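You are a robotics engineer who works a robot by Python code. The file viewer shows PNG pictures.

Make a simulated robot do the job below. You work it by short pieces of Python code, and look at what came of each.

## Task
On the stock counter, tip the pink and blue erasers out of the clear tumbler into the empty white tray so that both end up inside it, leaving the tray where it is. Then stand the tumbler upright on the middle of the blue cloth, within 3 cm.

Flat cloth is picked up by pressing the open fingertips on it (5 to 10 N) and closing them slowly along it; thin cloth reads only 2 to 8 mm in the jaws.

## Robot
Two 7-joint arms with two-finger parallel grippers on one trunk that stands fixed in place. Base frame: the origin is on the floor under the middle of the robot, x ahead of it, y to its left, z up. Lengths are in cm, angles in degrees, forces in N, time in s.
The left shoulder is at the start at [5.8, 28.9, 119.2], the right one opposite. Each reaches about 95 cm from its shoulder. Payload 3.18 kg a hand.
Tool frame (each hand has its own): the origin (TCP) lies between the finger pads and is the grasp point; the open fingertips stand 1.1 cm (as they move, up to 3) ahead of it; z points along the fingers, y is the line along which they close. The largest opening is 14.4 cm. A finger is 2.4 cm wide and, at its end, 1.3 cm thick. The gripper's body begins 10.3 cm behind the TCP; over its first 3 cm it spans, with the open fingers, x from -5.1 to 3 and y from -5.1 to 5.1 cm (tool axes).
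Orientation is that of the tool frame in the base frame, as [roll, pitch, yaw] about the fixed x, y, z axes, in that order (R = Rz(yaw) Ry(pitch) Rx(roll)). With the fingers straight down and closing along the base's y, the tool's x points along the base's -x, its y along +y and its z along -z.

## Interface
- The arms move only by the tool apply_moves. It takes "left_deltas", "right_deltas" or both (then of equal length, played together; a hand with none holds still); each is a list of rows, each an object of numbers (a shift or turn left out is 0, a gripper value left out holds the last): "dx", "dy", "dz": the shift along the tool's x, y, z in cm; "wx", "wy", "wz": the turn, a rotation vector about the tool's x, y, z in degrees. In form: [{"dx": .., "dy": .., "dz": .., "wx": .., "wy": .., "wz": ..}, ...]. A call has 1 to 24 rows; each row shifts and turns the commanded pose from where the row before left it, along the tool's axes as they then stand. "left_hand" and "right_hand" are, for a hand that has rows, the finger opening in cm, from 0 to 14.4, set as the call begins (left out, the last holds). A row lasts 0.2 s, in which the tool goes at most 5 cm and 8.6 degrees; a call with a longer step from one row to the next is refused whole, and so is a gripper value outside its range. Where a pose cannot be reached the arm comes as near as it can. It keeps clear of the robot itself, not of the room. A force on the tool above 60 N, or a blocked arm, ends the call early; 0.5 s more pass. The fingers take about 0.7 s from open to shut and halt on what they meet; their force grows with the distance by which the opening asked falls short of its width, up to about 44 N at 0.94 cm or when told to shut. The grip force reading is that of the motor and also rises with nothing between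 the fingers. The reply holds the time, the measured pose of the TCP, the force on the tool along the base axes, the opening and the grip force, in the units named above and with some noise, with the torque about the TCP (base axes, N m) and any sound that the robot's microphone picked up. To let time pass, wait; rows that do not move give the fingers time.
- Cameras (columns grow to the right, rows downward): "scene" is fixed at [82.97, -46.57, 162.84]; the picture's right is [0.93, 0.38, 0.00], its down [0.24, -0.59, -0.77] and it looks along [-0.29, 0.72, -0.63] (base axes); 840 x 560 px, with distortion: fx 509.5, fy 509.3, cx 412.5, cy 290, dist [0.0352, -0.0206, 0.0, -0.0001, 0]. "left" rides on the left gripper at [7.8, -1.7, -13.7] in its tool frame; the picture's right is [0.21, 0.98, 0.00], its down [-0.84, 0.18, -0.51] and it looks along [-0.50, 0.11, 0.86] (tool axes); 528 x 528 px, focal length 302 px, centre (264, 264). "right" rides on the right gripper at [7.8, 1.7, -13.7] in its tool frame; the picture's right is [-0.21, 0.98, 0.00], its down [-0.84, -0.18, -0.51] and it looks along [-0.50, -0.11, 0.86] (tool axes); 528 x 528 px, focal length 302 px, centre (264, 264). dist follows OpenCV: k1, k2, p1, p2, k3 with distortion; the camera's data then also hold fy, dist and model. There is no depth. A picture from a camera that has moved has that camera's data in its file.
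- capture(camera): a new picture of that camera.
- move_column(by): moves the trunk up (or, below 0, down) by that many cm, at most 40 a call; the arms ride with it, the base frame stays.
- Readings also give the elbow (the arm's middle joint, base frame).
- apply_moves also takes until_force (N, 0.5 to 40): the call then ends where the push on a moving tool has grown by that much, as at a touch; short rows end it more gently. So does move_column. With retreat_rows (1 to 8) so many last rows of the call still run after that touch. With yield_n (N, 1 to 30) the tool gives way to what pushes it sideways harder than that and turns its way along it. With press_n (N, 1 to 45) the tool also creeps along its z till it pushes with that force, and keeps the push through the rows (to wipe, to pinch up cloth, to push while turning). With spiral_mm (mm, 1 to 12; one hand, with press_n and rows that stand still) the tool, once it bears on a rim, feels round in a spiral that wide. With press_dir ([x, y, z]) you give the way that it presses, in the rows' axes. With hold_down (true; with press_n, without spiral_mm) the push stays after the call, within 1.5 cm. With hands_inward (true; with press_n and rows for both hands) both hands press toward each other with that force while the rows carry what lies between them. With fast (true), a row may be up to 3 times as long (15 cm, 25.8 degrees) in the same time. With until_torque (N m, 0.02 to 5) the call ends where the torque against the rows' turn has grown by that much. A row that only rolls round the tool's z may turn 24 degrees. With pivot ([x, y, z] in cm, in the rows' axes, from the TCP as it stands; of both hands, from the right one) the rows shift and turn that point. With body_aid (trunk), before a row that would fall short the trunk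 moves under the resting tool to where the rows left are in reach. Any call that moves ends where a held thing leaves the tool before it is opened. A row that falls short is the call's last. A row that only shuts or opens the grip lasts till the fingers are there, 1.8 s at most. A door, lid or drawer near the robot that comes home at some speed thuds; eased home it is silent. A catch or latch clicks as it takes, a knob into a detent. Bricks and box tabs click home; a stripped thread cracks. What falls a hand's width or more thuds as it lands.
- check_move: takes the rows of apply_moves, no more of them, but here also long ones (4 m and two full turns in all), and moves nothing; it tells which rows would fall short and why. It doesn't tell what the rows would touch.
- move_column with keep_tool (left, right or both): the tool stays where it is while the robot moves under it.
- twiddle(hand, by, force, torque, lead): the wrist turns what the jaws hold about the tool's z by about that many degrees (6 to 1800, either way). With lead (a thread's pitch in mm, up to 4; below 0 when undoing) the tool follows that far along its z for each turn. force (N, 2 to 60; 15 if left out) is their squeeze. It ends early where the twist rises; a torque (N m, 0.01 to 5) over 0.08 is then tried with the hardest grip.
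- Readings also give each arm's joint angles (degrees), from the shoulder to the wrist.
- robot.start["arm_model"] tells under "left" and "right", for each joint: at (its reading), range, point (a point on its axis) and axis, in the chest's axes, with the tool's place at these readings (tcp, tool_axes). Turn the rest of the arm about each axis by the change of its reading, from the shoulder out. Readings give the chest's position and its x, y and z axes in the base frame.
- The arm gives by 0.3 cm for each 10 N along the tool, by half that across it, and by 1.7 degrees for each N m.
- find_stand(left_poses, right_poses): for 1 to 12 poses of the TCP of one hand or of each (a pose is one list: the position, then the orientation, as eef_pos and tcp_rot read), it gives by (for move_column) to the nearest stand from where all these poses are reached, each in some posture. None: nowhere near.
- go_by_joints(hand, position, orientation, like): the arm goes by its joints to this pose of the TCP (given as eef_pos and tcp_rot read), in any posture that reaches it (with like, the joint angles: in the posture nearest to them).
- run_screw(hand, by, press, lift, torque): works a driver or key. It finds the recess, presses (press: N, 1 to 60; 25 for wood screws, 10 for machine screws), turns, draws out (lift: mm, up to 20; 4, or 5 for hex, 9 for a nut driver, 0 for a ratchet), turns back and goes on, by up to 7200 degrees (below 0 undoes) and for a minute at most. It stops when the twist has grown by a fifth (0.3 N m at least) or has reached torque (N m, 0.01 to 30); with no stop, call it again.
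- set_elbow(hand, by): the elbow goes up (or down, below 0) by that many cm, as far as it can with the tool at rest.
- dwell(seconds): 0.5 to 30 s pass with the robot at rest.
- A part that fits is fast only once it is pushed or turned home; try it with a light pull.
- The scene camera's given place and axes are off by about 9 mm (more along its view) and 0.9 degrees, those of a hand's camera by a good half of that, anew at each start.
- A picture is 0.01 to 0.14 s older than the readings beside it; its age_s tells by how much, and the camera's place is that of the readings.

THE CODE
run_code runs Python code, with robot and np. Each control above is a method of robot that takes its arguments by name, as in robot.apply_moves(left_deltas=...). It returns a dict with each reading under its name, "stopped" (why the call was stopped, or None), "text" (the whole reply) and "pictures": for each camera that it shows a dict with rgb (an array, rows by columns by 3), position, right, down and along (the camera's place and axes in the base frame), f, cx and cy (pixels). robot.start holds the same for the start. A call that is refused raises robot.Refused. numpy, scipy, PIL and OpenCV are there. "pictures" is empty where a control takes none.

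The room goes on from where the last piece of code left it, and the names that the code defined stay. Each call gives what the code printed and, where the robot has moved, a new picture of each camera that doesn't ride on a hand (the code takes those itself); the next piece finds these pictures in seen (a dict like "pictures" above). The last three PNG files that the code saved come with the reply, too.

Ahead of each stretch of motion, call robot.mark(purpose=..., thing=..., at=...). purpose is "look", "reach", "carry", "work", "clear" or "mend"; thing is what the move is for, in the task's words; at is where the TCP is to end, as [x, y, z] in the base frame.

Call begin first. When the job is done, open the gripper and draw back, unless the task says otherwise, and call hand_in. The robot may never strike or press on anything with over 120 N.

Request:
begin()

```text
The code runs in /workdir/runs/start0.
clock: 0.0
left_eef_pos: [27.6, 20.11, 132.5]
left_tcp_rot: [-179.9, 0.0, 180.0]
left_contact_force: [-0.7, -0.2, 0.5]
left_moment: [-0.02, 0.01, 0.0]
left_finger_gap: 14.4
left_grasp_force: 0.1
left_joint angles: [140.0, 40.3, -74.5, 110.7, -96.0, 149.9, -153.2]
left_elbow: [25.03, 50.11, 141.74]
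right_eef_pos: [41.91, -1.4, 129.43]
right_tcp_rot: [180.0, 0.0, -179.9]
right_contact_force: [0.1, -0.4, 0.6]
right_moment: [0.04, 0.03, 0.0]
right_finger_gap: 14.38
right_grasp_force: 0.0
right_joint angles: [138.6, 9.9, -93.0, 80.6, -90.4, 127.3, -151.0]
right_elbow: [30.86, -31.79, 145.41]
trunk travel left (down, up): [-27.2, 9.7]
chest position: [3.66, -0.02, 119.19]
chest axes: [[0.9993, 0.0, -0.0362], [0.0, 1.0, 0.0], [0.0362, 0.0, 0.9993]]
at 0 s; pictures: scene
```

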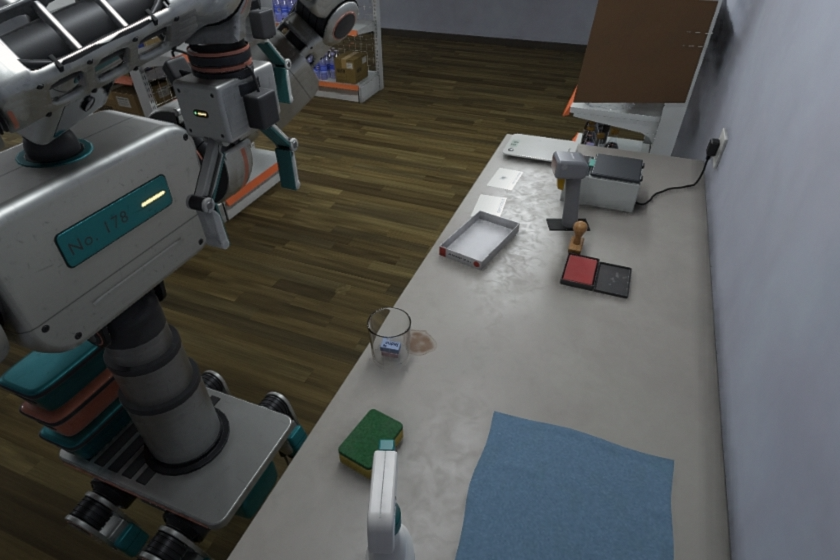

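```python
from PIL import Image
import cv2
print(robot.start.keys())
print(robot.start['arm_model'])
P={}
for c in ['scene','left','right']:
    r=robot.capture(camera=c)
    P[c]=r['pictures'][c]
    print(c,{k:v for k,v in P[c].items() if k!='rgb'})
Image.fromarray(P['scene']['rgb']).resize((1680,1120),Image.LANCZOS).save('s.png')
Image.fromarray(P['left']['rgb']).resize((1056,1056),Image.LANCZOS).save('l.png')
Image.fromarray(P['right']['rgb']).resize((1056,1056),Image.LANCZOS).save('r.png')
```

```text
dict_keys(['stopped', 'text', 'clock', 'left_eef_pos', 'left_tcp_rot', 'left_contact_force', 'left_moment', 'left_finger_gap', 'left_grasp_force', 'left_joint angles', 'left_elbow', 'right_eef_pos', 'right_tcp_rot', 'right_contact_force', 'right_moment', 'right_finger_gap', 'right_grasp_force', 'right_joint angles', 'right_elbow', 'trunk travel left (down, up)', 'chest position', 'chest axes', 'pictures', 'arm_model'])
{'left': {'at': [140.03, 40.26, -74.51, 110.68, -96.04, 149.89, -153.17], 'range': [[-66.0, 170.0], [-23.0, 147.0], [-147.0, 147.0], [2.0, 144.0], [-164.0, 164.0], [-164.0, 164.0], [-172.0, 172.0]], 'point': [[2.0, 21.56, 0.0], [2.0, 28.86, 0.0], [7.36, 35.91, 6.39], [20.46, 50.08, 23.32], [22.21, 41.31, 30.05], [22.43, 20.38, 39.2], [22.63, 20.37, 33.71]], 'axis': [[0.0, -1.0, 0.0], [-0.7664, 0.0, 0.6424], [-0.4902, -0.6462, -0.5849], [0.8494, -0.2038, -0.4867], [-0.0096, 0.9162, -0.4005], [0.3722, 0.7739, 0.5125], [-0.0355, 0.0016, 0.9994]], 'slides': [False, False, False, False, False, False, False], 'tcp': [23.32, 20.33, 14.12], 'tool_axes': [[-0.9994, -0.0008, -0.0355], [-0.0007, 1.0, -0.0016], [0.0355, -0.0016, -0.9994]]}, 'right': {'at': [138.59, 9.91, -93.02, 80.56, -90.44, 127.33, -151.04], 'range': [[-66.0, 170.0], [-23.0, 147.0], [-147.0, 147.0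], [2.0, 144.0], [-164.0, 164.0], [-164.0, 164.0], [-172.0, 172.0]], 'point': [[2.0, -21.56, 0.0], [2.0, -28.86, 0.0], [9.12, -30.74, 8.07], [26.2, -32.04, 27.18], [30.91, -22.95, 31.72], [36.8, -1.42, 36.6], [37.0, -1.42, 31.11]], 'axis': [[0.0, -1.0, 0.0], [0.7499, 0.0, -0.6615], [0.6517, -0.172, 0.7388], [-0.7429, 0.0518, 0.6674], [0.258, 0.9422, 0.214], [-0.4009, 0.7576, -0.5151], [0.0363, -0.0001, -0.9993]], 'slides': [False, False, False, False, False, False, False], 'tcp': [37.71, -1.42, 11.52], 'tool_axes': [[-0.9993, 0.0, -0.0363], [0.0, 1.0, -0.0001], [0.0363, -0.0001, -0.9993]]}}
scene {'position': array([ 82.97, -46.57, 162.84]), 'right': array([0.927 , 0.3752, 0.    ]), 'down': array([ 0.2377, -0.5872, -0.7737]), 'along': array([-0.2903,  0.7172, -0.6335]), 'f': 509.5, 'cx': 412.5, 'cy': 290.0, 'fy': 509.3, 'dist': array([ 0.0352, -0.0206,  0.    , -0.0001,  0.    ]), 'model': 'radial', 'age_s': 0.04}
left {'position': array([ 19.87,  18.74, 146.27]), 'right': array([-0.2095,  0.9778, -0.0025]), 'down': array([0.8435, 0.182 , 0.5053]), 'along': array([ 0.4946,  0.1037, -0.863 ]), 'f': 302.1, 'cx': 264.0, 'cy': 264.0, 'age_s': 0.027}
right {'position': array([ 34.05,   0.17, 143.06]), 'right': array([ 0.2073,  0.9783, -0.001 ]), 'down': array([ 0.8435, -0.1782,  0.5067]), 'along': array([ 0.4954, -0.1058, -0.8622]), 'f': 302.1, 'cx': 264.0, 'cy': 264.0, 'age_s': 0.022}
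at 0 s; pictures: s.png, l.png, r.png
```

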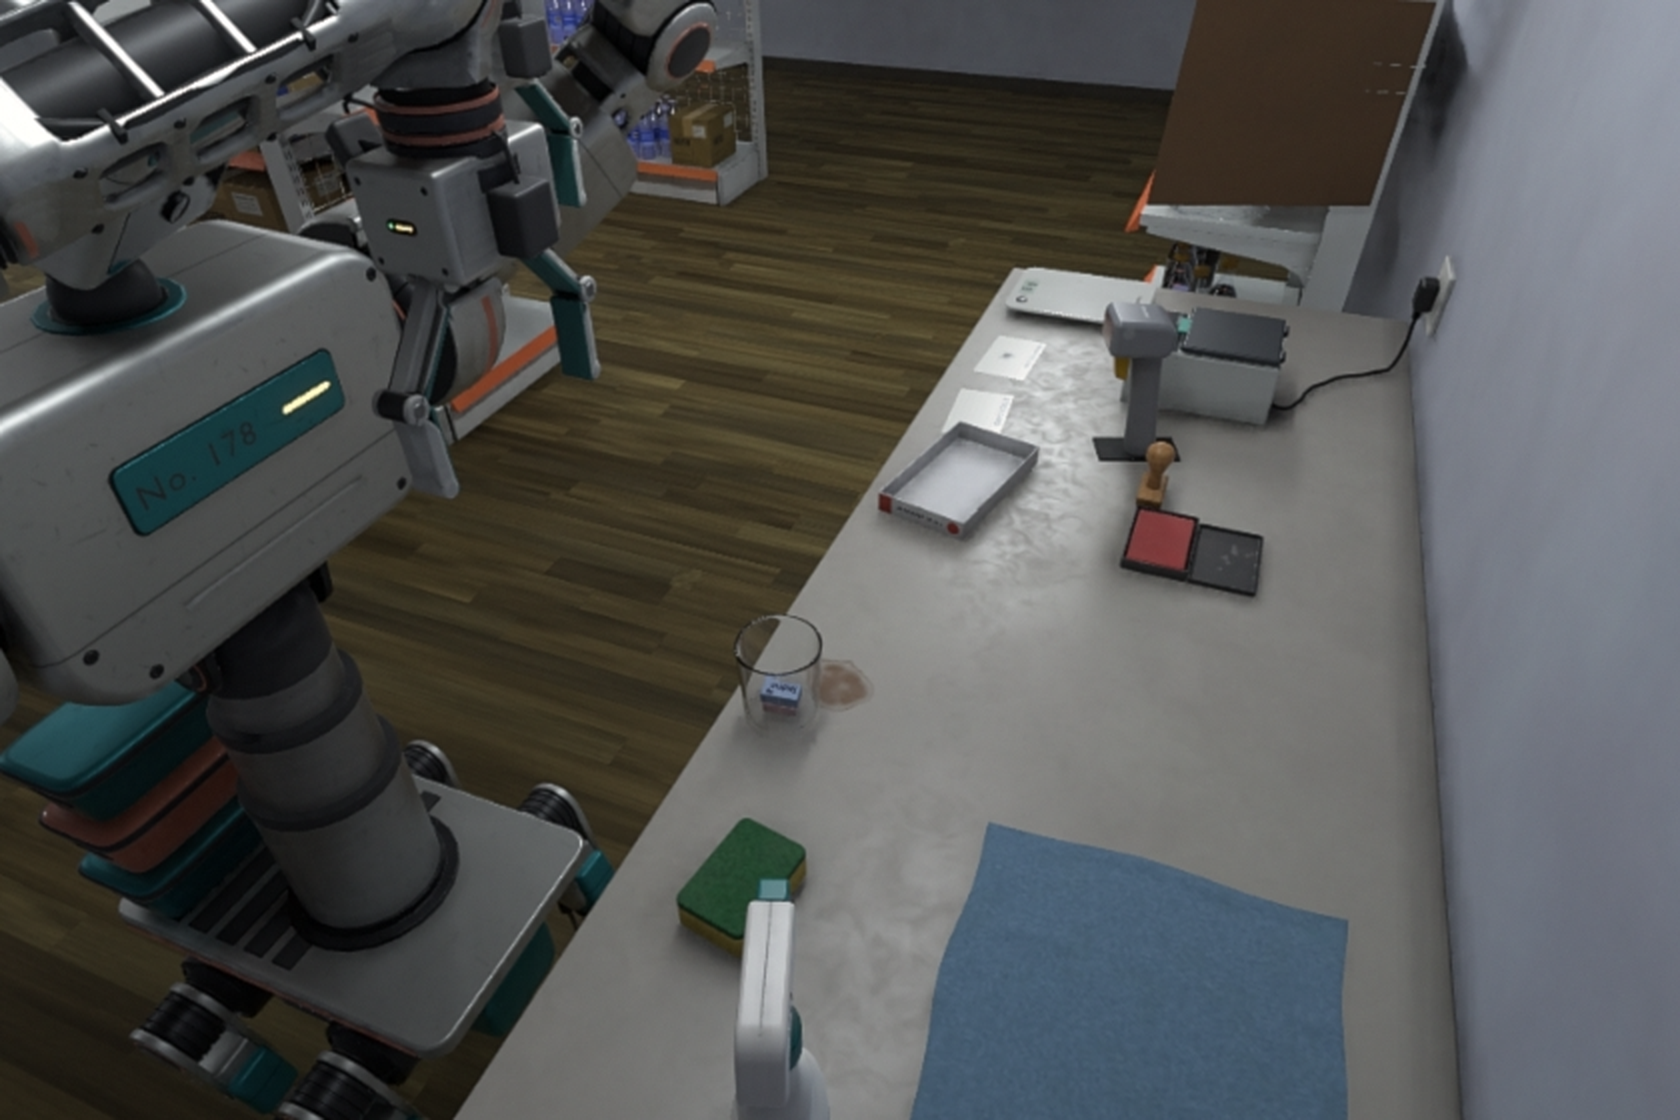

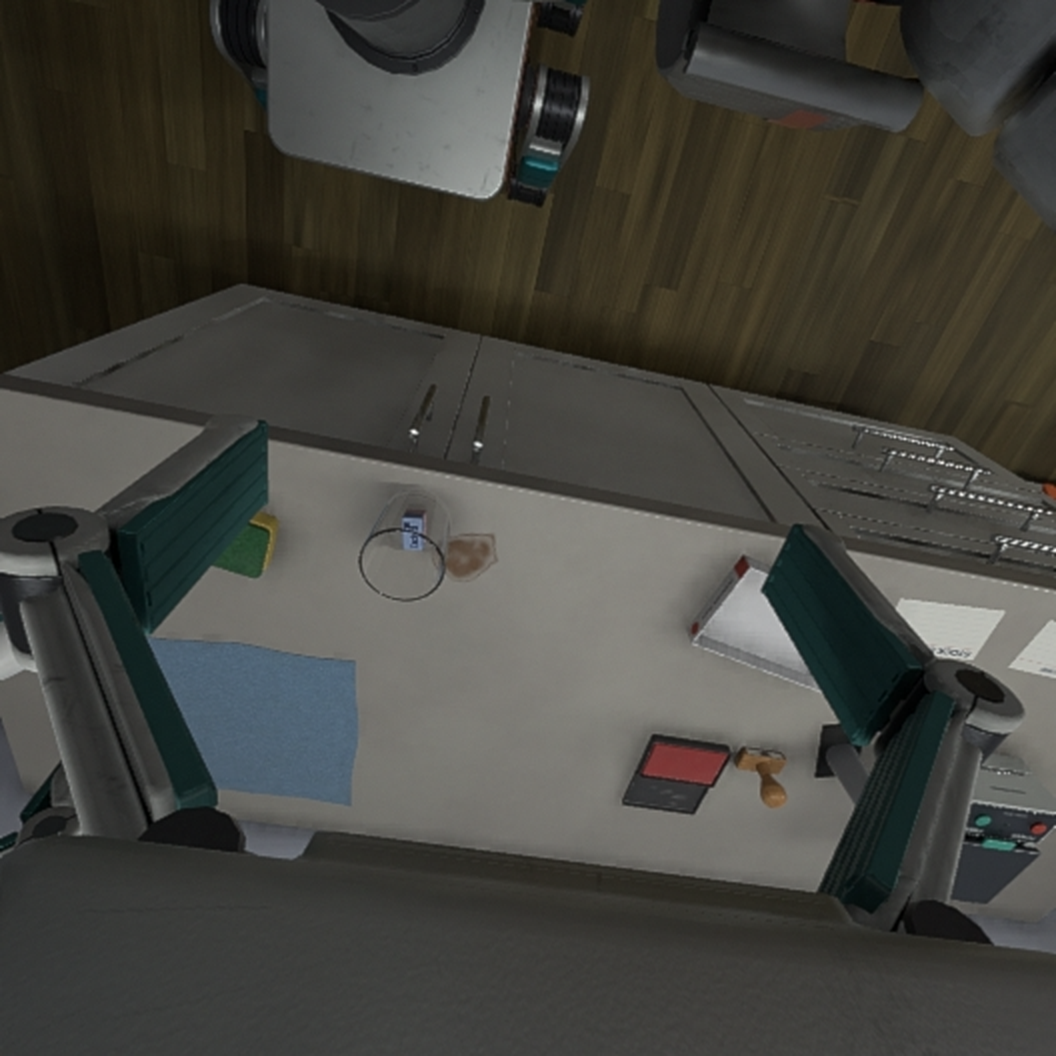

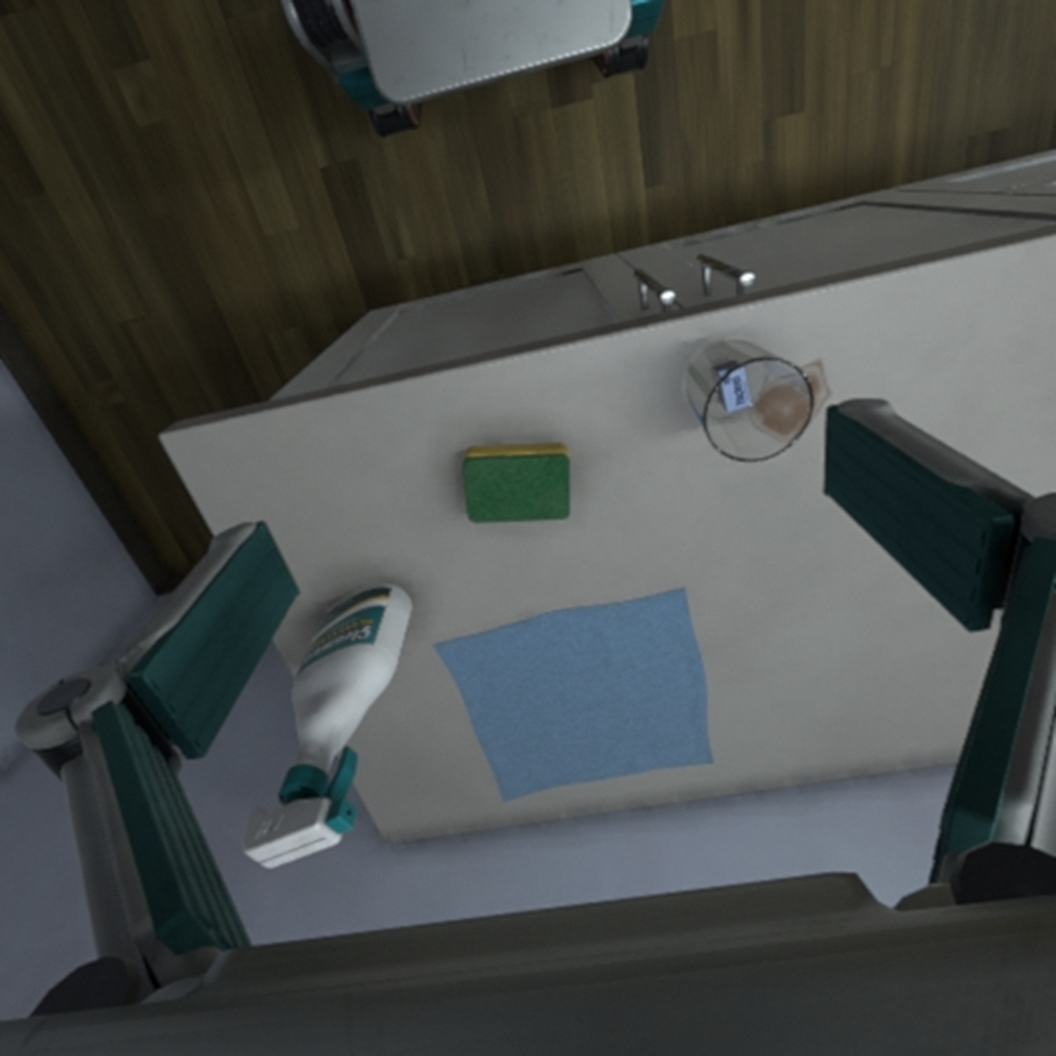

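```python
from PIL import ImageDraw
def crop(p,box,s,name=None,grid=10):
    im=Image.fromarray(p['rgb']).crop(box).resize(((box[2]-box[0])*s,(box[3]-box[1])*s),Image.BICUBIC)
    d=ImageDraw.Draw(im)
    for x in range((box[0]//grid+1)*grid,box[2],grid):
        X=(x-box[0]+.5)*s; d.line([X,0,X,8],fill='yellow'); d.text((X+2,8),str(x),fill='yellow')
    for y in range((box[1]//grid+1)*grid,box[3],grid):
        Y=(y-box[1]+.5)*s; d.line([0,Y,8,Y],fill='yellow'); d.text((10,Y-4),str(y),fill='yellow')
    if name: im.save(name)
    return im
crop(P['scene'],(350,295,450,380),10,'a.png')
crop(P['left'],(165,230,265,315),10,'b.png')
crop(P['right'],(325,155,425,240),10,'c.png')
```

```text
at 0 s; pictures: a.png, b.png, c.png
```

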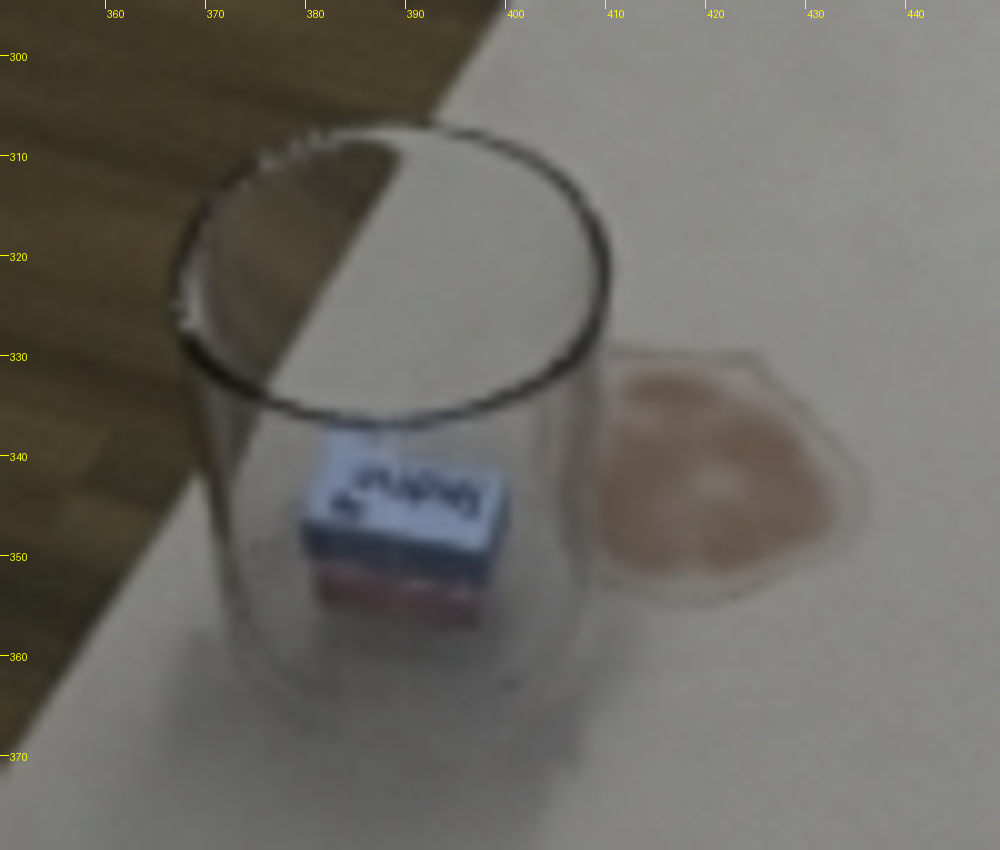

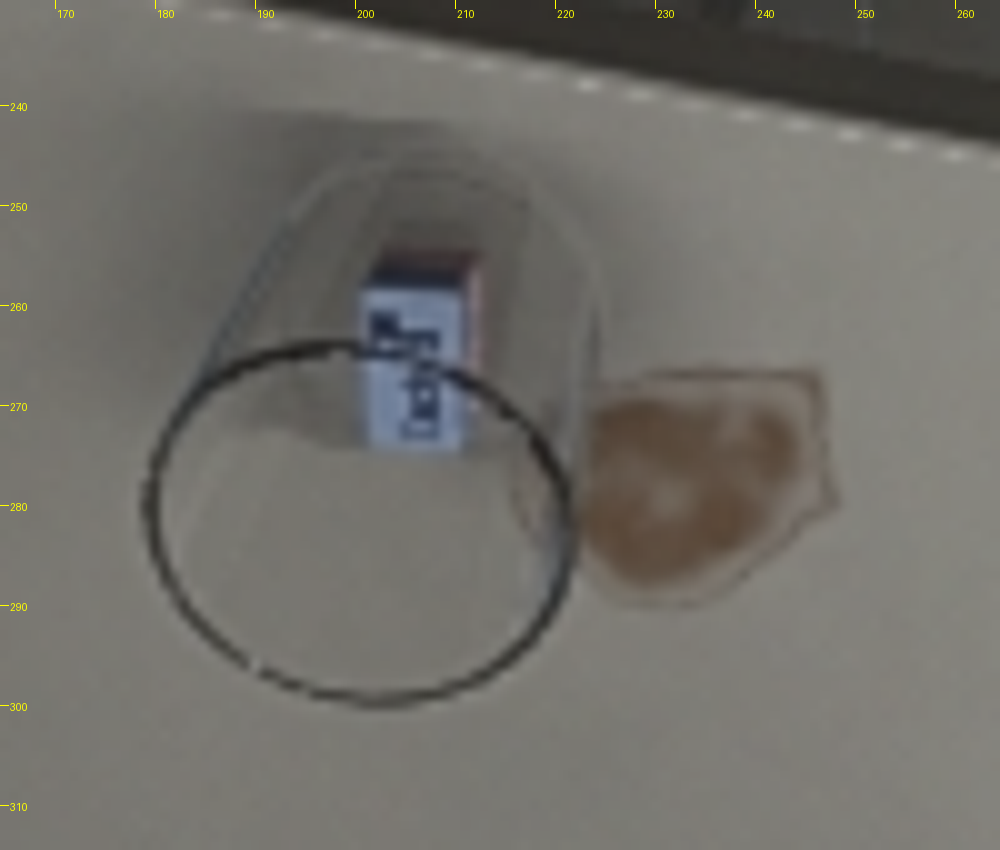

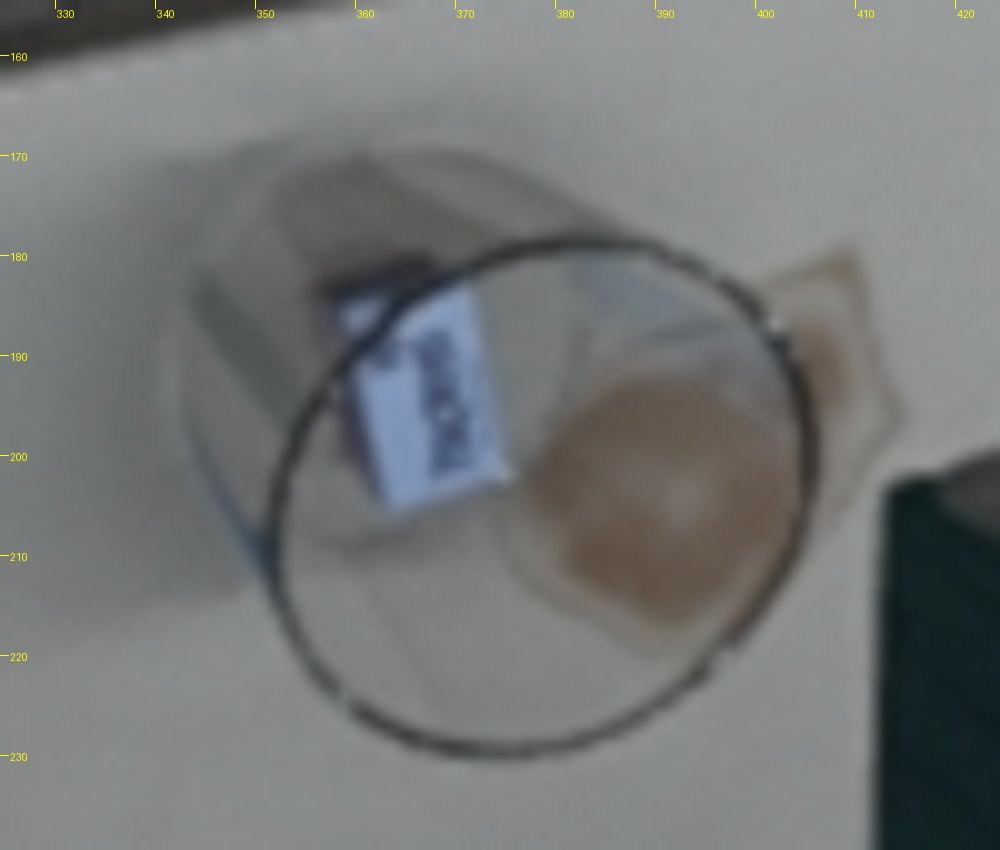

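```python
crop(P['scene'],(425,185,545,285),9,'a.png')
crop(P['left'],(300,260,440,420),7,'b.png')
crop(P['right'],(205,205,375,415),5,'c.png')
```

```text
at 0 s; pictures: a.png, b.png, c.png
```

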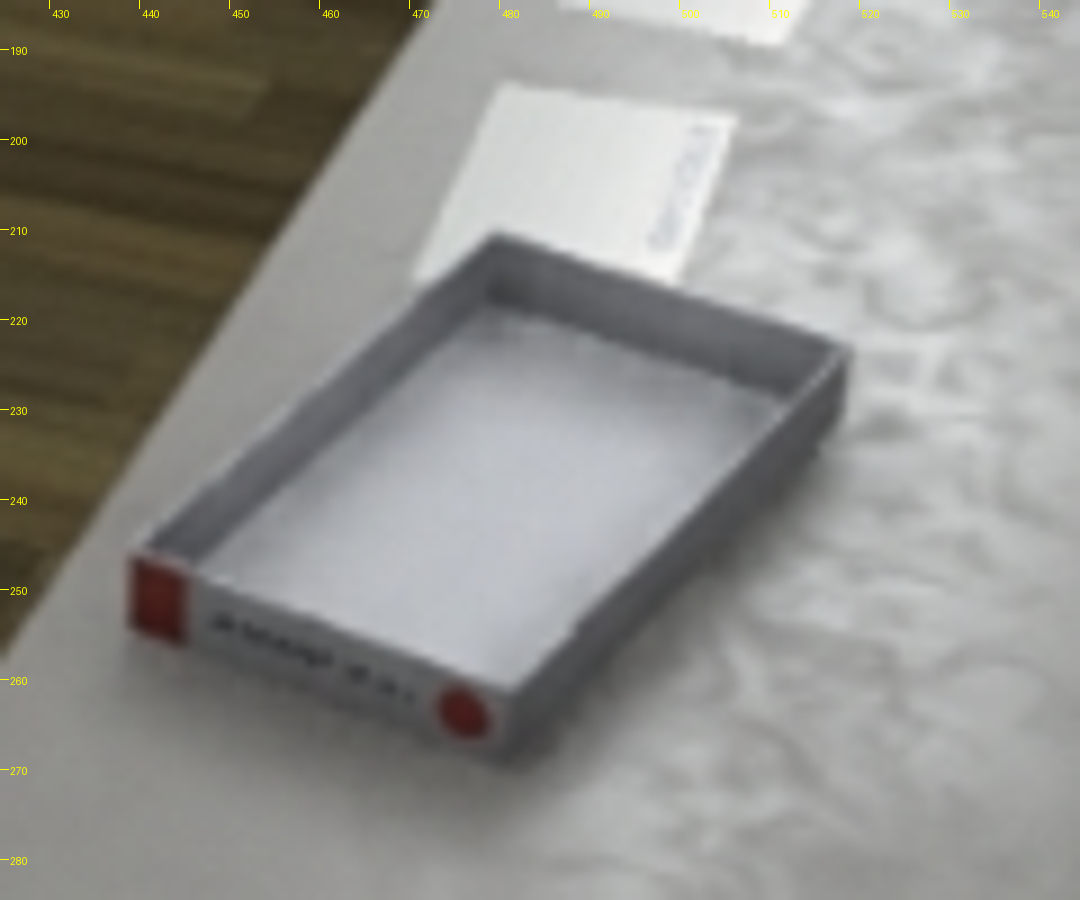

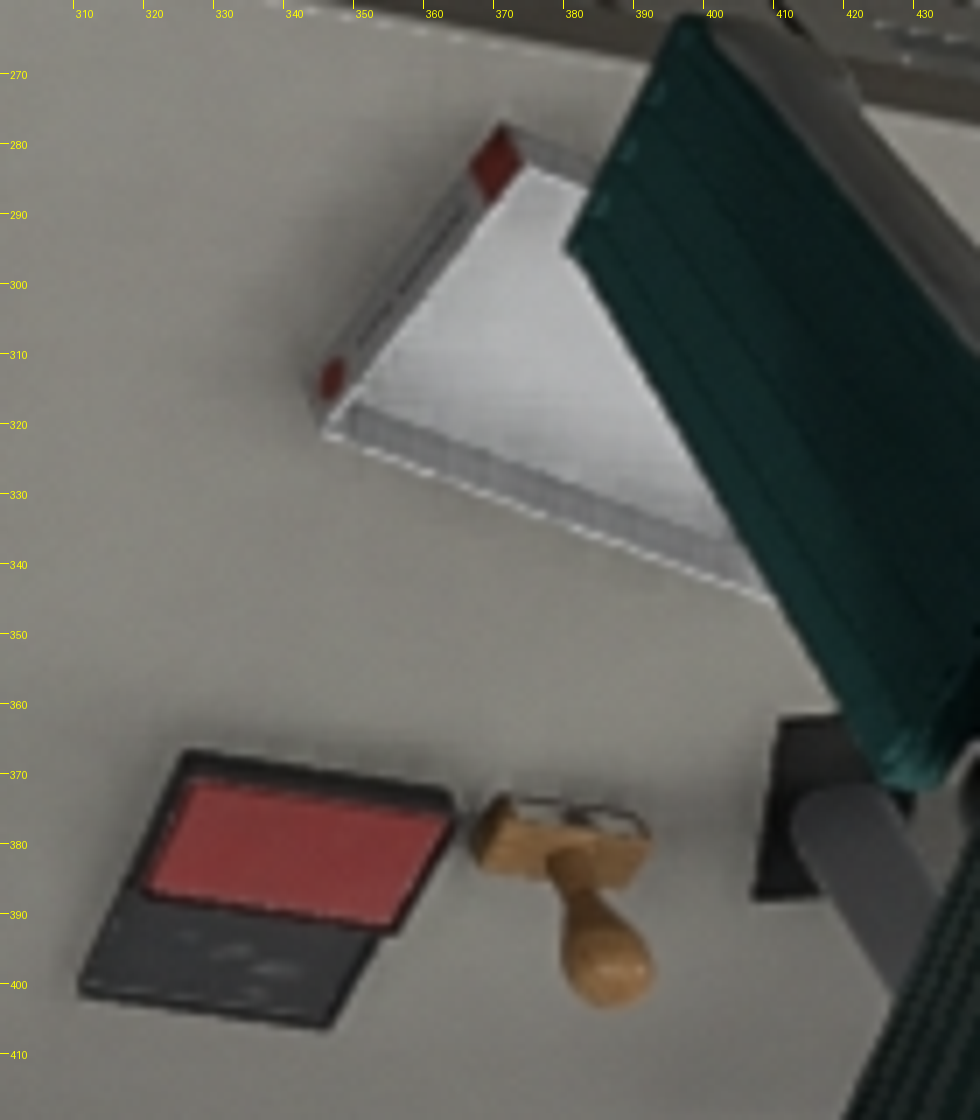

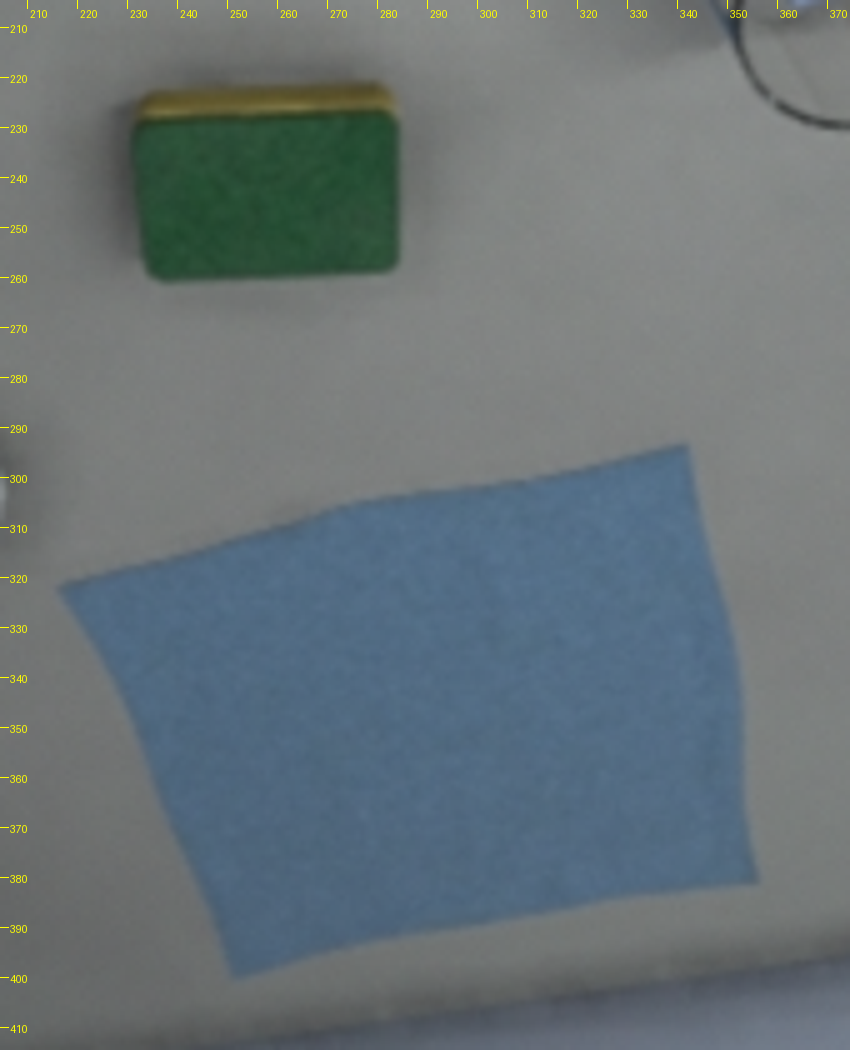

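```python
crop(P['scene'],(325,395,695,495),4,'a.png',20)
crop(P['left'],(70,245,200,415),6,'b.png')
crop(P['scene'],(540,205,650,310),9,'c.png')
```

```text
at 0 s; pictures: a.png, b.png, c.png
```

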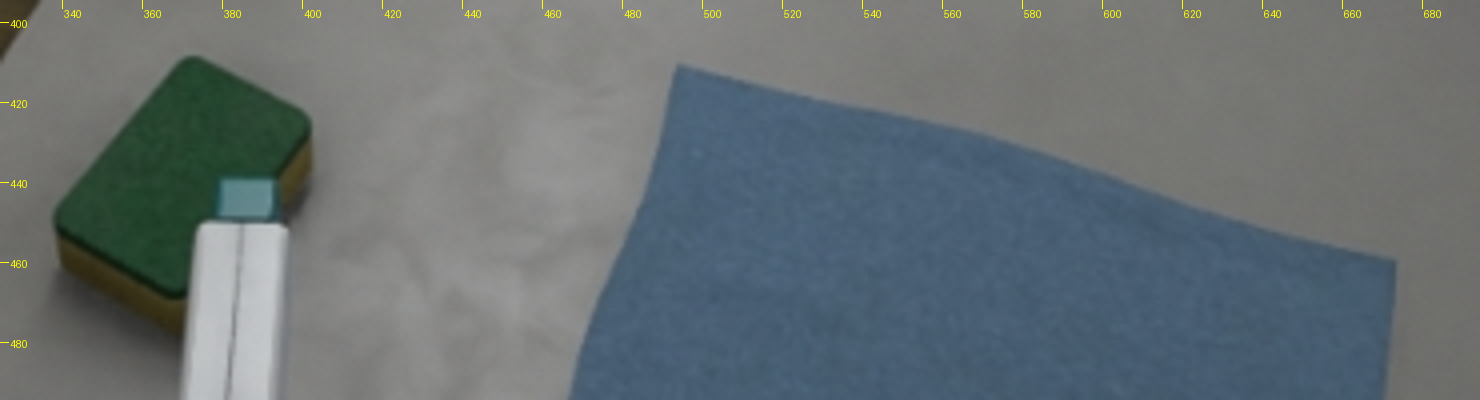

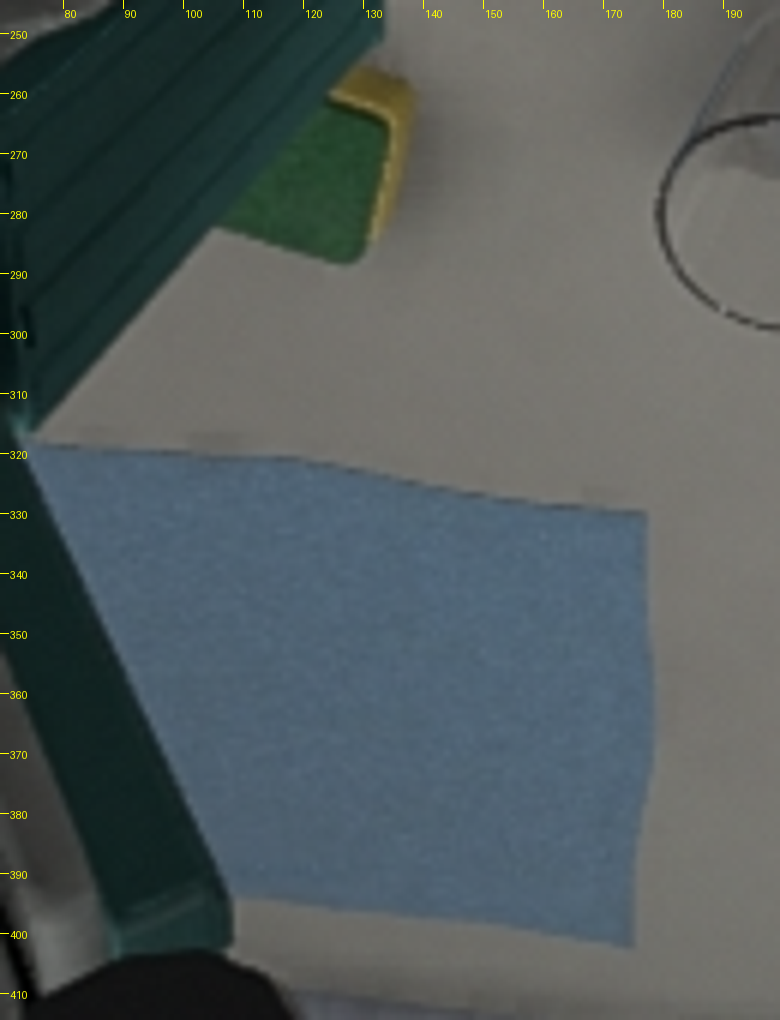

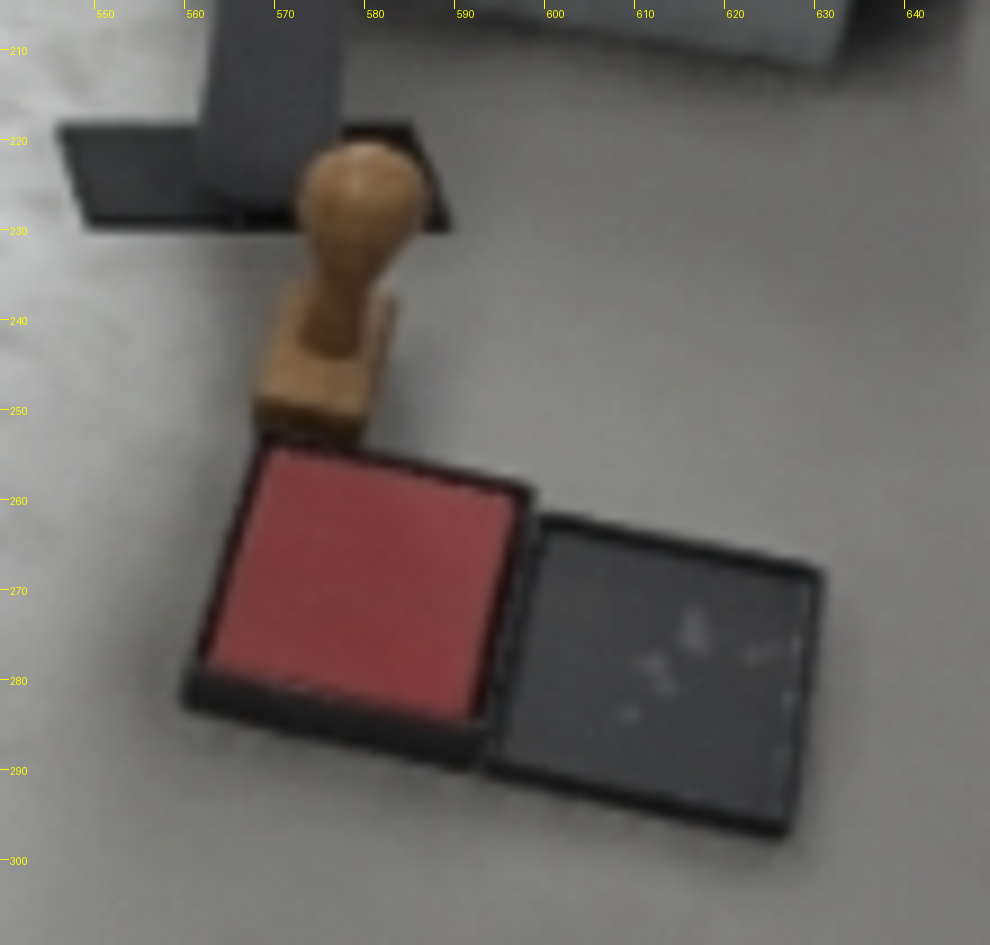

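```python
from scipy.optimize import least_squares
from scipy.spatial.transform import Rotation as Ro
np.set_printoptions(precision=2,suppress=True)
def camR(p):
    M=np.array([p['right'],p['down'],p['along']]).T
    u,s,vt=np.linalg.svd(M); return u@vt
def proj(p,X,d=np.zeros(6)):
    R=camR(p)@Ro.from_rotvec(np.radians(d[3:])).as_matrix()
    c=(np.atleast_2d(X)-(p['position']+camR(p)@d[:3]))@R
    x=c[:,0]/c[:,2]; y=c[:,1]/c[:,2]
    if 'dist' in p:
        k1,k2,p1,p2,k3=p['dist']; r2=x*x+y*y; g=1+k1*r2+k2*r2*r2
        x,y=x*g+2*p1*x*y+p2*(r2+2*x*x), y*g+p1*(r2+2*y*y)+2*p2*x*y
    return np.squeeze(np.stack([p['f']*x+p['cx'],p.get('fy',p['f'])*y+p['cy']],1))
def ray(p,uv,d=np.zeros(6)):
    K=np.array([[p['f'],0,p['cx']],[0,p.get('fy',p['f']),p['cy']],[0,0,1]])
    n=cv2.undistortPoints(np.array([[uv]],float),K,np.array(p.get('dist',np.zeros(5)),float))[0,0]
    R=camR(p)@Ro.from_rotvec(np.radians(d[3:])).as_matrix()
    v=R@np.array([n[0],n[1],1]); return p['position']+camR(p)@d[:3], v/np.linalg.norm(v)
def onz(p,uv,z,d=np.zeros(6)):
    o,v=ray(p,uv,d); return o+v*(z-o[2])/v[2]
def tri(rays):
    A=np.zeros((3,3));b=np.zeros(3)
    for o,v in rays:
        M=np.eye(3)-np.outer(v,v);A+=M;b+=M@o
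    X=np.linalg.solve(A,b); return X,[np.linalg.norm(np.cross(X-o,v)) for o,v in rays]
obs={
 'clothA':{'scene':(494,410.5),'left':(177.3,329.6),'right':(342.3,293)},
 'clothB':{'scene':(673.5,459.5),'left':(175.2,402.3),'right':(356.5,381.2)},
 'rim':{'scene':(388.5,322),'left':(200.5,281.7),'right':(378.7,204.2)},
 'eras':{'scene':(390.3,343.5),'left':(206,266.5),'right':(367.3,193.7)},
 'stain':{'scene':(421,343),'left':(231.5,279),'right':(392,204)},
 'trayNLtop':{'scene':(439,246),'left':(374.5,282)},
 'trayNRtop':{'scene':(481.3,261.5),'left':(345.7,321.7)},
 'traydot':{'scene':(476,263.7),'left':(347.1,313.6)},
 'ink1':{'scene':(562.5,278.3),'left':(327.3,370.7)},
 'ink2':{'scene':(591.3,284.7),'left':(320.2,386.8)},
 'ink3':{'scene':(597,259.5),'left':(355.5,391.6)},
 'ink4':{'scene':(569.4,254),'left':(363.7,375.8)},
 'lid1':{'scene':(627,297.5),'left':(310.6,401.6)},
 'lid2':{'scene':(631,267.7),'left':(346.7,406.5)},
 'knob':{'scene':(579.8,227),'left':(386.3,397)},
}
for k,o in obs.items(): print(k,*tri([ray(P[c],uv) for c,uv in o.items()]))
names=list(obs);cams=['scene','left','right']
x0=np.concatenate([np.zeros(18)]+[tri([ray(P[c],uv) for c,uv in obs[k].items()])[0] for k in names])
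sig={'scene':np.array([.5,.5,.8,.52,.52,.52]),'left':np.array([.3,.3,.4,.3,.3,.3]),'right':np.array([.3,.3,.4,.3,.3,.3])}
def res(x):
    D={c:x[6*i:6*i+6] for i,c in enumerate(cams)};r=[D[c]/sig[c] for c in cams]
    X={k:x[18+3*i:21+3*i] for i,k in enumerate(names)}
    for k in names:
        for c,uv in obs[k].items(): r.append((proj(P[c],X[k],D[c])-uv)/.6)
    r.append([(X['clothA'][2]-X['clothB'][2])/.15,(X['clothA'][2]-X['stain'][2]-.15)/.15,(X['lid1'][2]-X['lid2'][2])/.15])
    return np.concatenate(r)
s=least_squares(res,x0);print(s.cost)
D={c:s.x[6*i:6*i+6] for i,c in enumerate(cams)};print(D)
C=np.linalg.inv(s.jac.T@s.jac)
for i,k in enumerate(names): print(k,s.x[18+3*i:21+3*i],np.sqrt(np.diag(C))[18+3*i:21+3*i])
```

```text
clothA [74.89  8.89 90.73] [np.float64(0.9059871705321751), np.float64(0.5236264423486441), np.float64(0.38613325651153674)]
clothB [103.32  10.16  91.08] [np.float64(0.8176224583920411), np.float64(0.6285287427208839), np.float64(0.26101471653636343)]
rim [52.97 14.01 99.61] [np.float64(0.8493782496972203), np.float64(0.4032719325647952), np.float64(0.5367374145219634)]
eras [53.07 14.05 94.02] [np.float64(0.9323629179580962), np.float64(0.3902903787697553), np.float64(0.57260714024818)]
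stain [57.26 19.47 90.54] [np.float64(0.9359122885802303), np.float64(0.2769213191500428), np.float64(0.6656583331838114)]
trayNLtop [50.42 49.63 92.89] [np.float64(0.6785006763935728), np.float64(0.678500676393573)]
trayNRtop [61.79 47.08 93.23] [np.float64(0.5154015839830423), np.float64(0.5154015839830135)]
traydot [60.47 47.32 91.99] [np.float64(0.6249452135140593), np.float64(0.6249452135140615)]
ink1 [79.99 48.94 92.06] [np.float64(0.7287837909706351), np.float64(0.7287837909706404)]
ink2 [86.24 48.86 92.25] [np.float64(0.6332604725617379), np.float64(0.6332604725617196)]
ink3 [86.3  59.17 92.12] [np.float64(0.6626245148741879), np.float64(0.6626245148741792)]
ink4 [79.97 59.18 91.94] [np.float64(0.7371465737286819), np.float64(0.7371465737286613)]
lid1 [93.93 48.47 91.43] [np.float64(0.5350946885626466), np.float64(0.5350946885626392)]
lid2 [93.9  59.5  91.58] [np.float64(0.6988253752153133), np.float64(0.6988253752152843)]
knob [80.79 64.11 96.88] [np.float64(0.6025328818140863), np.float64(0.6025328818140692)]
9.103873776616462
{'scene': array([-0.42, -0.14, -0.33, -0.22, -0.55,  0.31]), 'left': array([ 0.03, -0.13, -0.15, -0.1 , -0.07, -0.14]), 'right': array([0.12, 0.21, 0.36, 0.22, 0.13, 0.13])}
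clothA [74.22  8.63 91.15] [0.52 0.33 0.65]
clothB [102.58   9.99  91.21] [0.8  0.39 0.68]
rim [ 52.44  13.68 100.06] [0.35 0.3  0.56]
eras [52.56 13.71 94.49] [0.36 0.31 0.62]
stain [56.68 19.04 91.03] [0.4  0.35 0.66]
trayNLtop [49.54 48.73 93.36] [0.42 0.64 0.79]
trayNRtop [60.86 46.32 93.6 ] [0.49 0.6  0.74]
traydot [59.55 46.53 92.37] [0.48 0.61 0.76]
ink1 [78.97 48.25 92.31] [0.65 0.64 0.75]
ink2 [85.19 48.19 92.47] [0.71 0.65 0.75]
ink3 [85.2  58.36 92.35] [0.74 0.78 0.79]
ink4 [78.9  58.34 92.21] [0.68 0.77 0.79]
lid1 [92.83 47.76 91.66] [0.79 0.67 0.77]
lid2 [92.79 58.78 91.7 ] [0.82 0.79 0.78]
knob [79.68 63.23 97.12] [0.69 0.82 0.75]
at 0 s; pictures: none, as the robot has not moved
```

```python
ZT=91.0
def S(uv,z,c='scene'): return onz(P[c],uv,z,D[c])
tray=np.array([S(uv,93.5) for uv in [(439,246),(481.3,261.5),(519,223),(479.5,210.2)]]);print('tray',tray,tray.mean(0),[np.linalg.norm(tray[i]-tray[i-1]) for i in range(4)])
cl=np.array([S(uv,91.15,'right') for uv in [(342.3,293),(356.5,381.2),(251.5,400.5),(215.8,321.7)]]);print('cloth',cl,cl.mean(0))
rgb=P['right']['rgb'].astype(int);m=((rgb[...,2]-rgb[...,0])>28).astype(np.uint8)
n,lab=cv2.connectedComponents(m);m=(lab==lab[345,295]).astype(np.uint8)
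cn=cv2.findContours(m,cv2.RETR_EXTERNAL,cv2.CHAIN_APPROX_NONE)[0][0][:,0]
w=np.array([S(tuple(map(float,u)),91.15,'right')[:2] for u in cn],np.float32);M=cv2.moments(w);print('centroid',M['m10']/M['m00'],M['m01']/M['m00'],M['m00'])
for c,l in {'scene':[(366.5,323),(410.6,321),(388,337.5),(389,306.5)],'left':[(178.6,280),(222.3,283),(202,300.3),(198,263.3)],'right':[(351,209),(406.5,199),(375,230.7),(383,178)]}.items():
    print(c,[S(u,100.06,c)[:2] for u in l])
print('edge',[S(u,ZT) for u in [(399.5,295),(350,372),(425,258),(473,185)]])
print('sponge',[S(u,94,'right') for u in [(231,229),(284,226),(284,259),(234,261)]])
print('bottle base',S((188,305),ZT,'right'))
print('bottle nozzle',tri([ray(P['scene'],(386.5,443),D['scene']),ray(P['right'],(172,413),D['right'])]))
print('bottle back',tri([ray(P['scene'],(381,516),D['scene']),ray(P['right'],(129,430),D['right'])]))
print('wall',[S(u,ZT) for u in [(705,200),(717,380),(729,550)]])
print('scanner',[S(u,ZT) for u in [(546,218),(585,218),(589,230),(549,230)]], S((570,158),109))
def overlay(p,d,box,s,curves,name):
    im=crop(p,box,s);dr=ImageDraw.Draw(im)
    for cv in curves:
        for u in np.atleast_2d(proj(p,cv,d)):
            x,y=(u[0]-box[0]+.5)*s,(u[1]-box[1]+.5)*s; dr.ellipse([x-1.5,y-1.5,x+1.5,y+1.5],fill='red')
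    im.save(name)
def circ(c,r,z,n=40):
    a=np.linspace(0,2*np.pi,n,endpoint=False);return np.stack([c[0]+r*np.cos(a),c[1]+r*np.sin(a),np.full(n,z)],1)
cs=[circ((52.45,13.68),3.95,100.06),circ((52.45,13.68),3.55,91.0)]
overlay(P['scene'],D['scene'],(350,295,450,380),10,cs,'a.png')
overlay(P['left'],D['left'],(165,230,265,315),10,cs,'b.png')
overlay(P['right'],D['right'],(325,155,425,240),10,cs,'c.png')
```

```text
tray [[49.62 48.63 93.5 ]
 [60.8  46.29 93.5 ]
 [65.02 65.64 93.5 ]
 [53.9  68.1  93.5 ]] [57.34 57.16 93.5 ] [np.float64(19.938314506605035), np.float64(11.416135359678929), np.float64(19.80529802933258), np.float64(11.38465807219043)]
cloth [[ 74.24   8.66  91.15]
 [102.84  10.    91.15]
 [104.73 -18.06  91.15]
 [ 76.21 -19.54  91.15]] [89.5  -4.73 91.15]
centroid 88.93897845237402 -4.454514220828532 760.1637634127458
scene [array([48.89, 11.91]), array([56.1 , 15.33]), array([54.03,  9.97]), array([50.82, 17.52])]
left [array([53.  ,  9.65]), array([51.94, 17.59]), array([56.73, 14.36]), array([48.68, 12.77])]
right [array([52.3,  9.7]), array([52.45, 17.72]), array([56.6 , 13.09]), array([48.63, 14.41])]
edge [array([46.82, 31.1 , 91.  ]), array([47.09,  7.26, 91.  ]), array([47.04, 46.06, 91.  ]), array([46.98, 85.39, 91.  ])]
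sponge [array([54.13, -9.78, 94.  ]), array([55.51, -0.6 , 94.  ]), array([62.01, -1.75, 94.  ]), array([ 60.48, -10.92,  94.  ])]
bottle base [ 70.57 -24.1   91.  ]
bottle nozzle (array([ 68.41, -19.77, 117.9 ]), [np.float64(0.2714551613501452), np.float64(0.2714551613501607)])
bottle back (array([ 71.01, -26.99, 117.87]), [np.float64(0.10442488277290245), np.float64(0.10442488277289817)])
wall [array([109.23,  99.66,  91.  ]), array([109.56,  30.33,  91.  ]), array([109.69,  -1.72,  91.  ])]
scanner [array([70.47, 74.69, 91.  ]), array([80.03, 78.37, 91.  ]), array([81.79, 72.79, 91.  ]), array([72.31, 69.13, 91.  ])] [ 73.55  73.59 109.  ]
at 0 s; pictures: a.png, b.png, c.png
```

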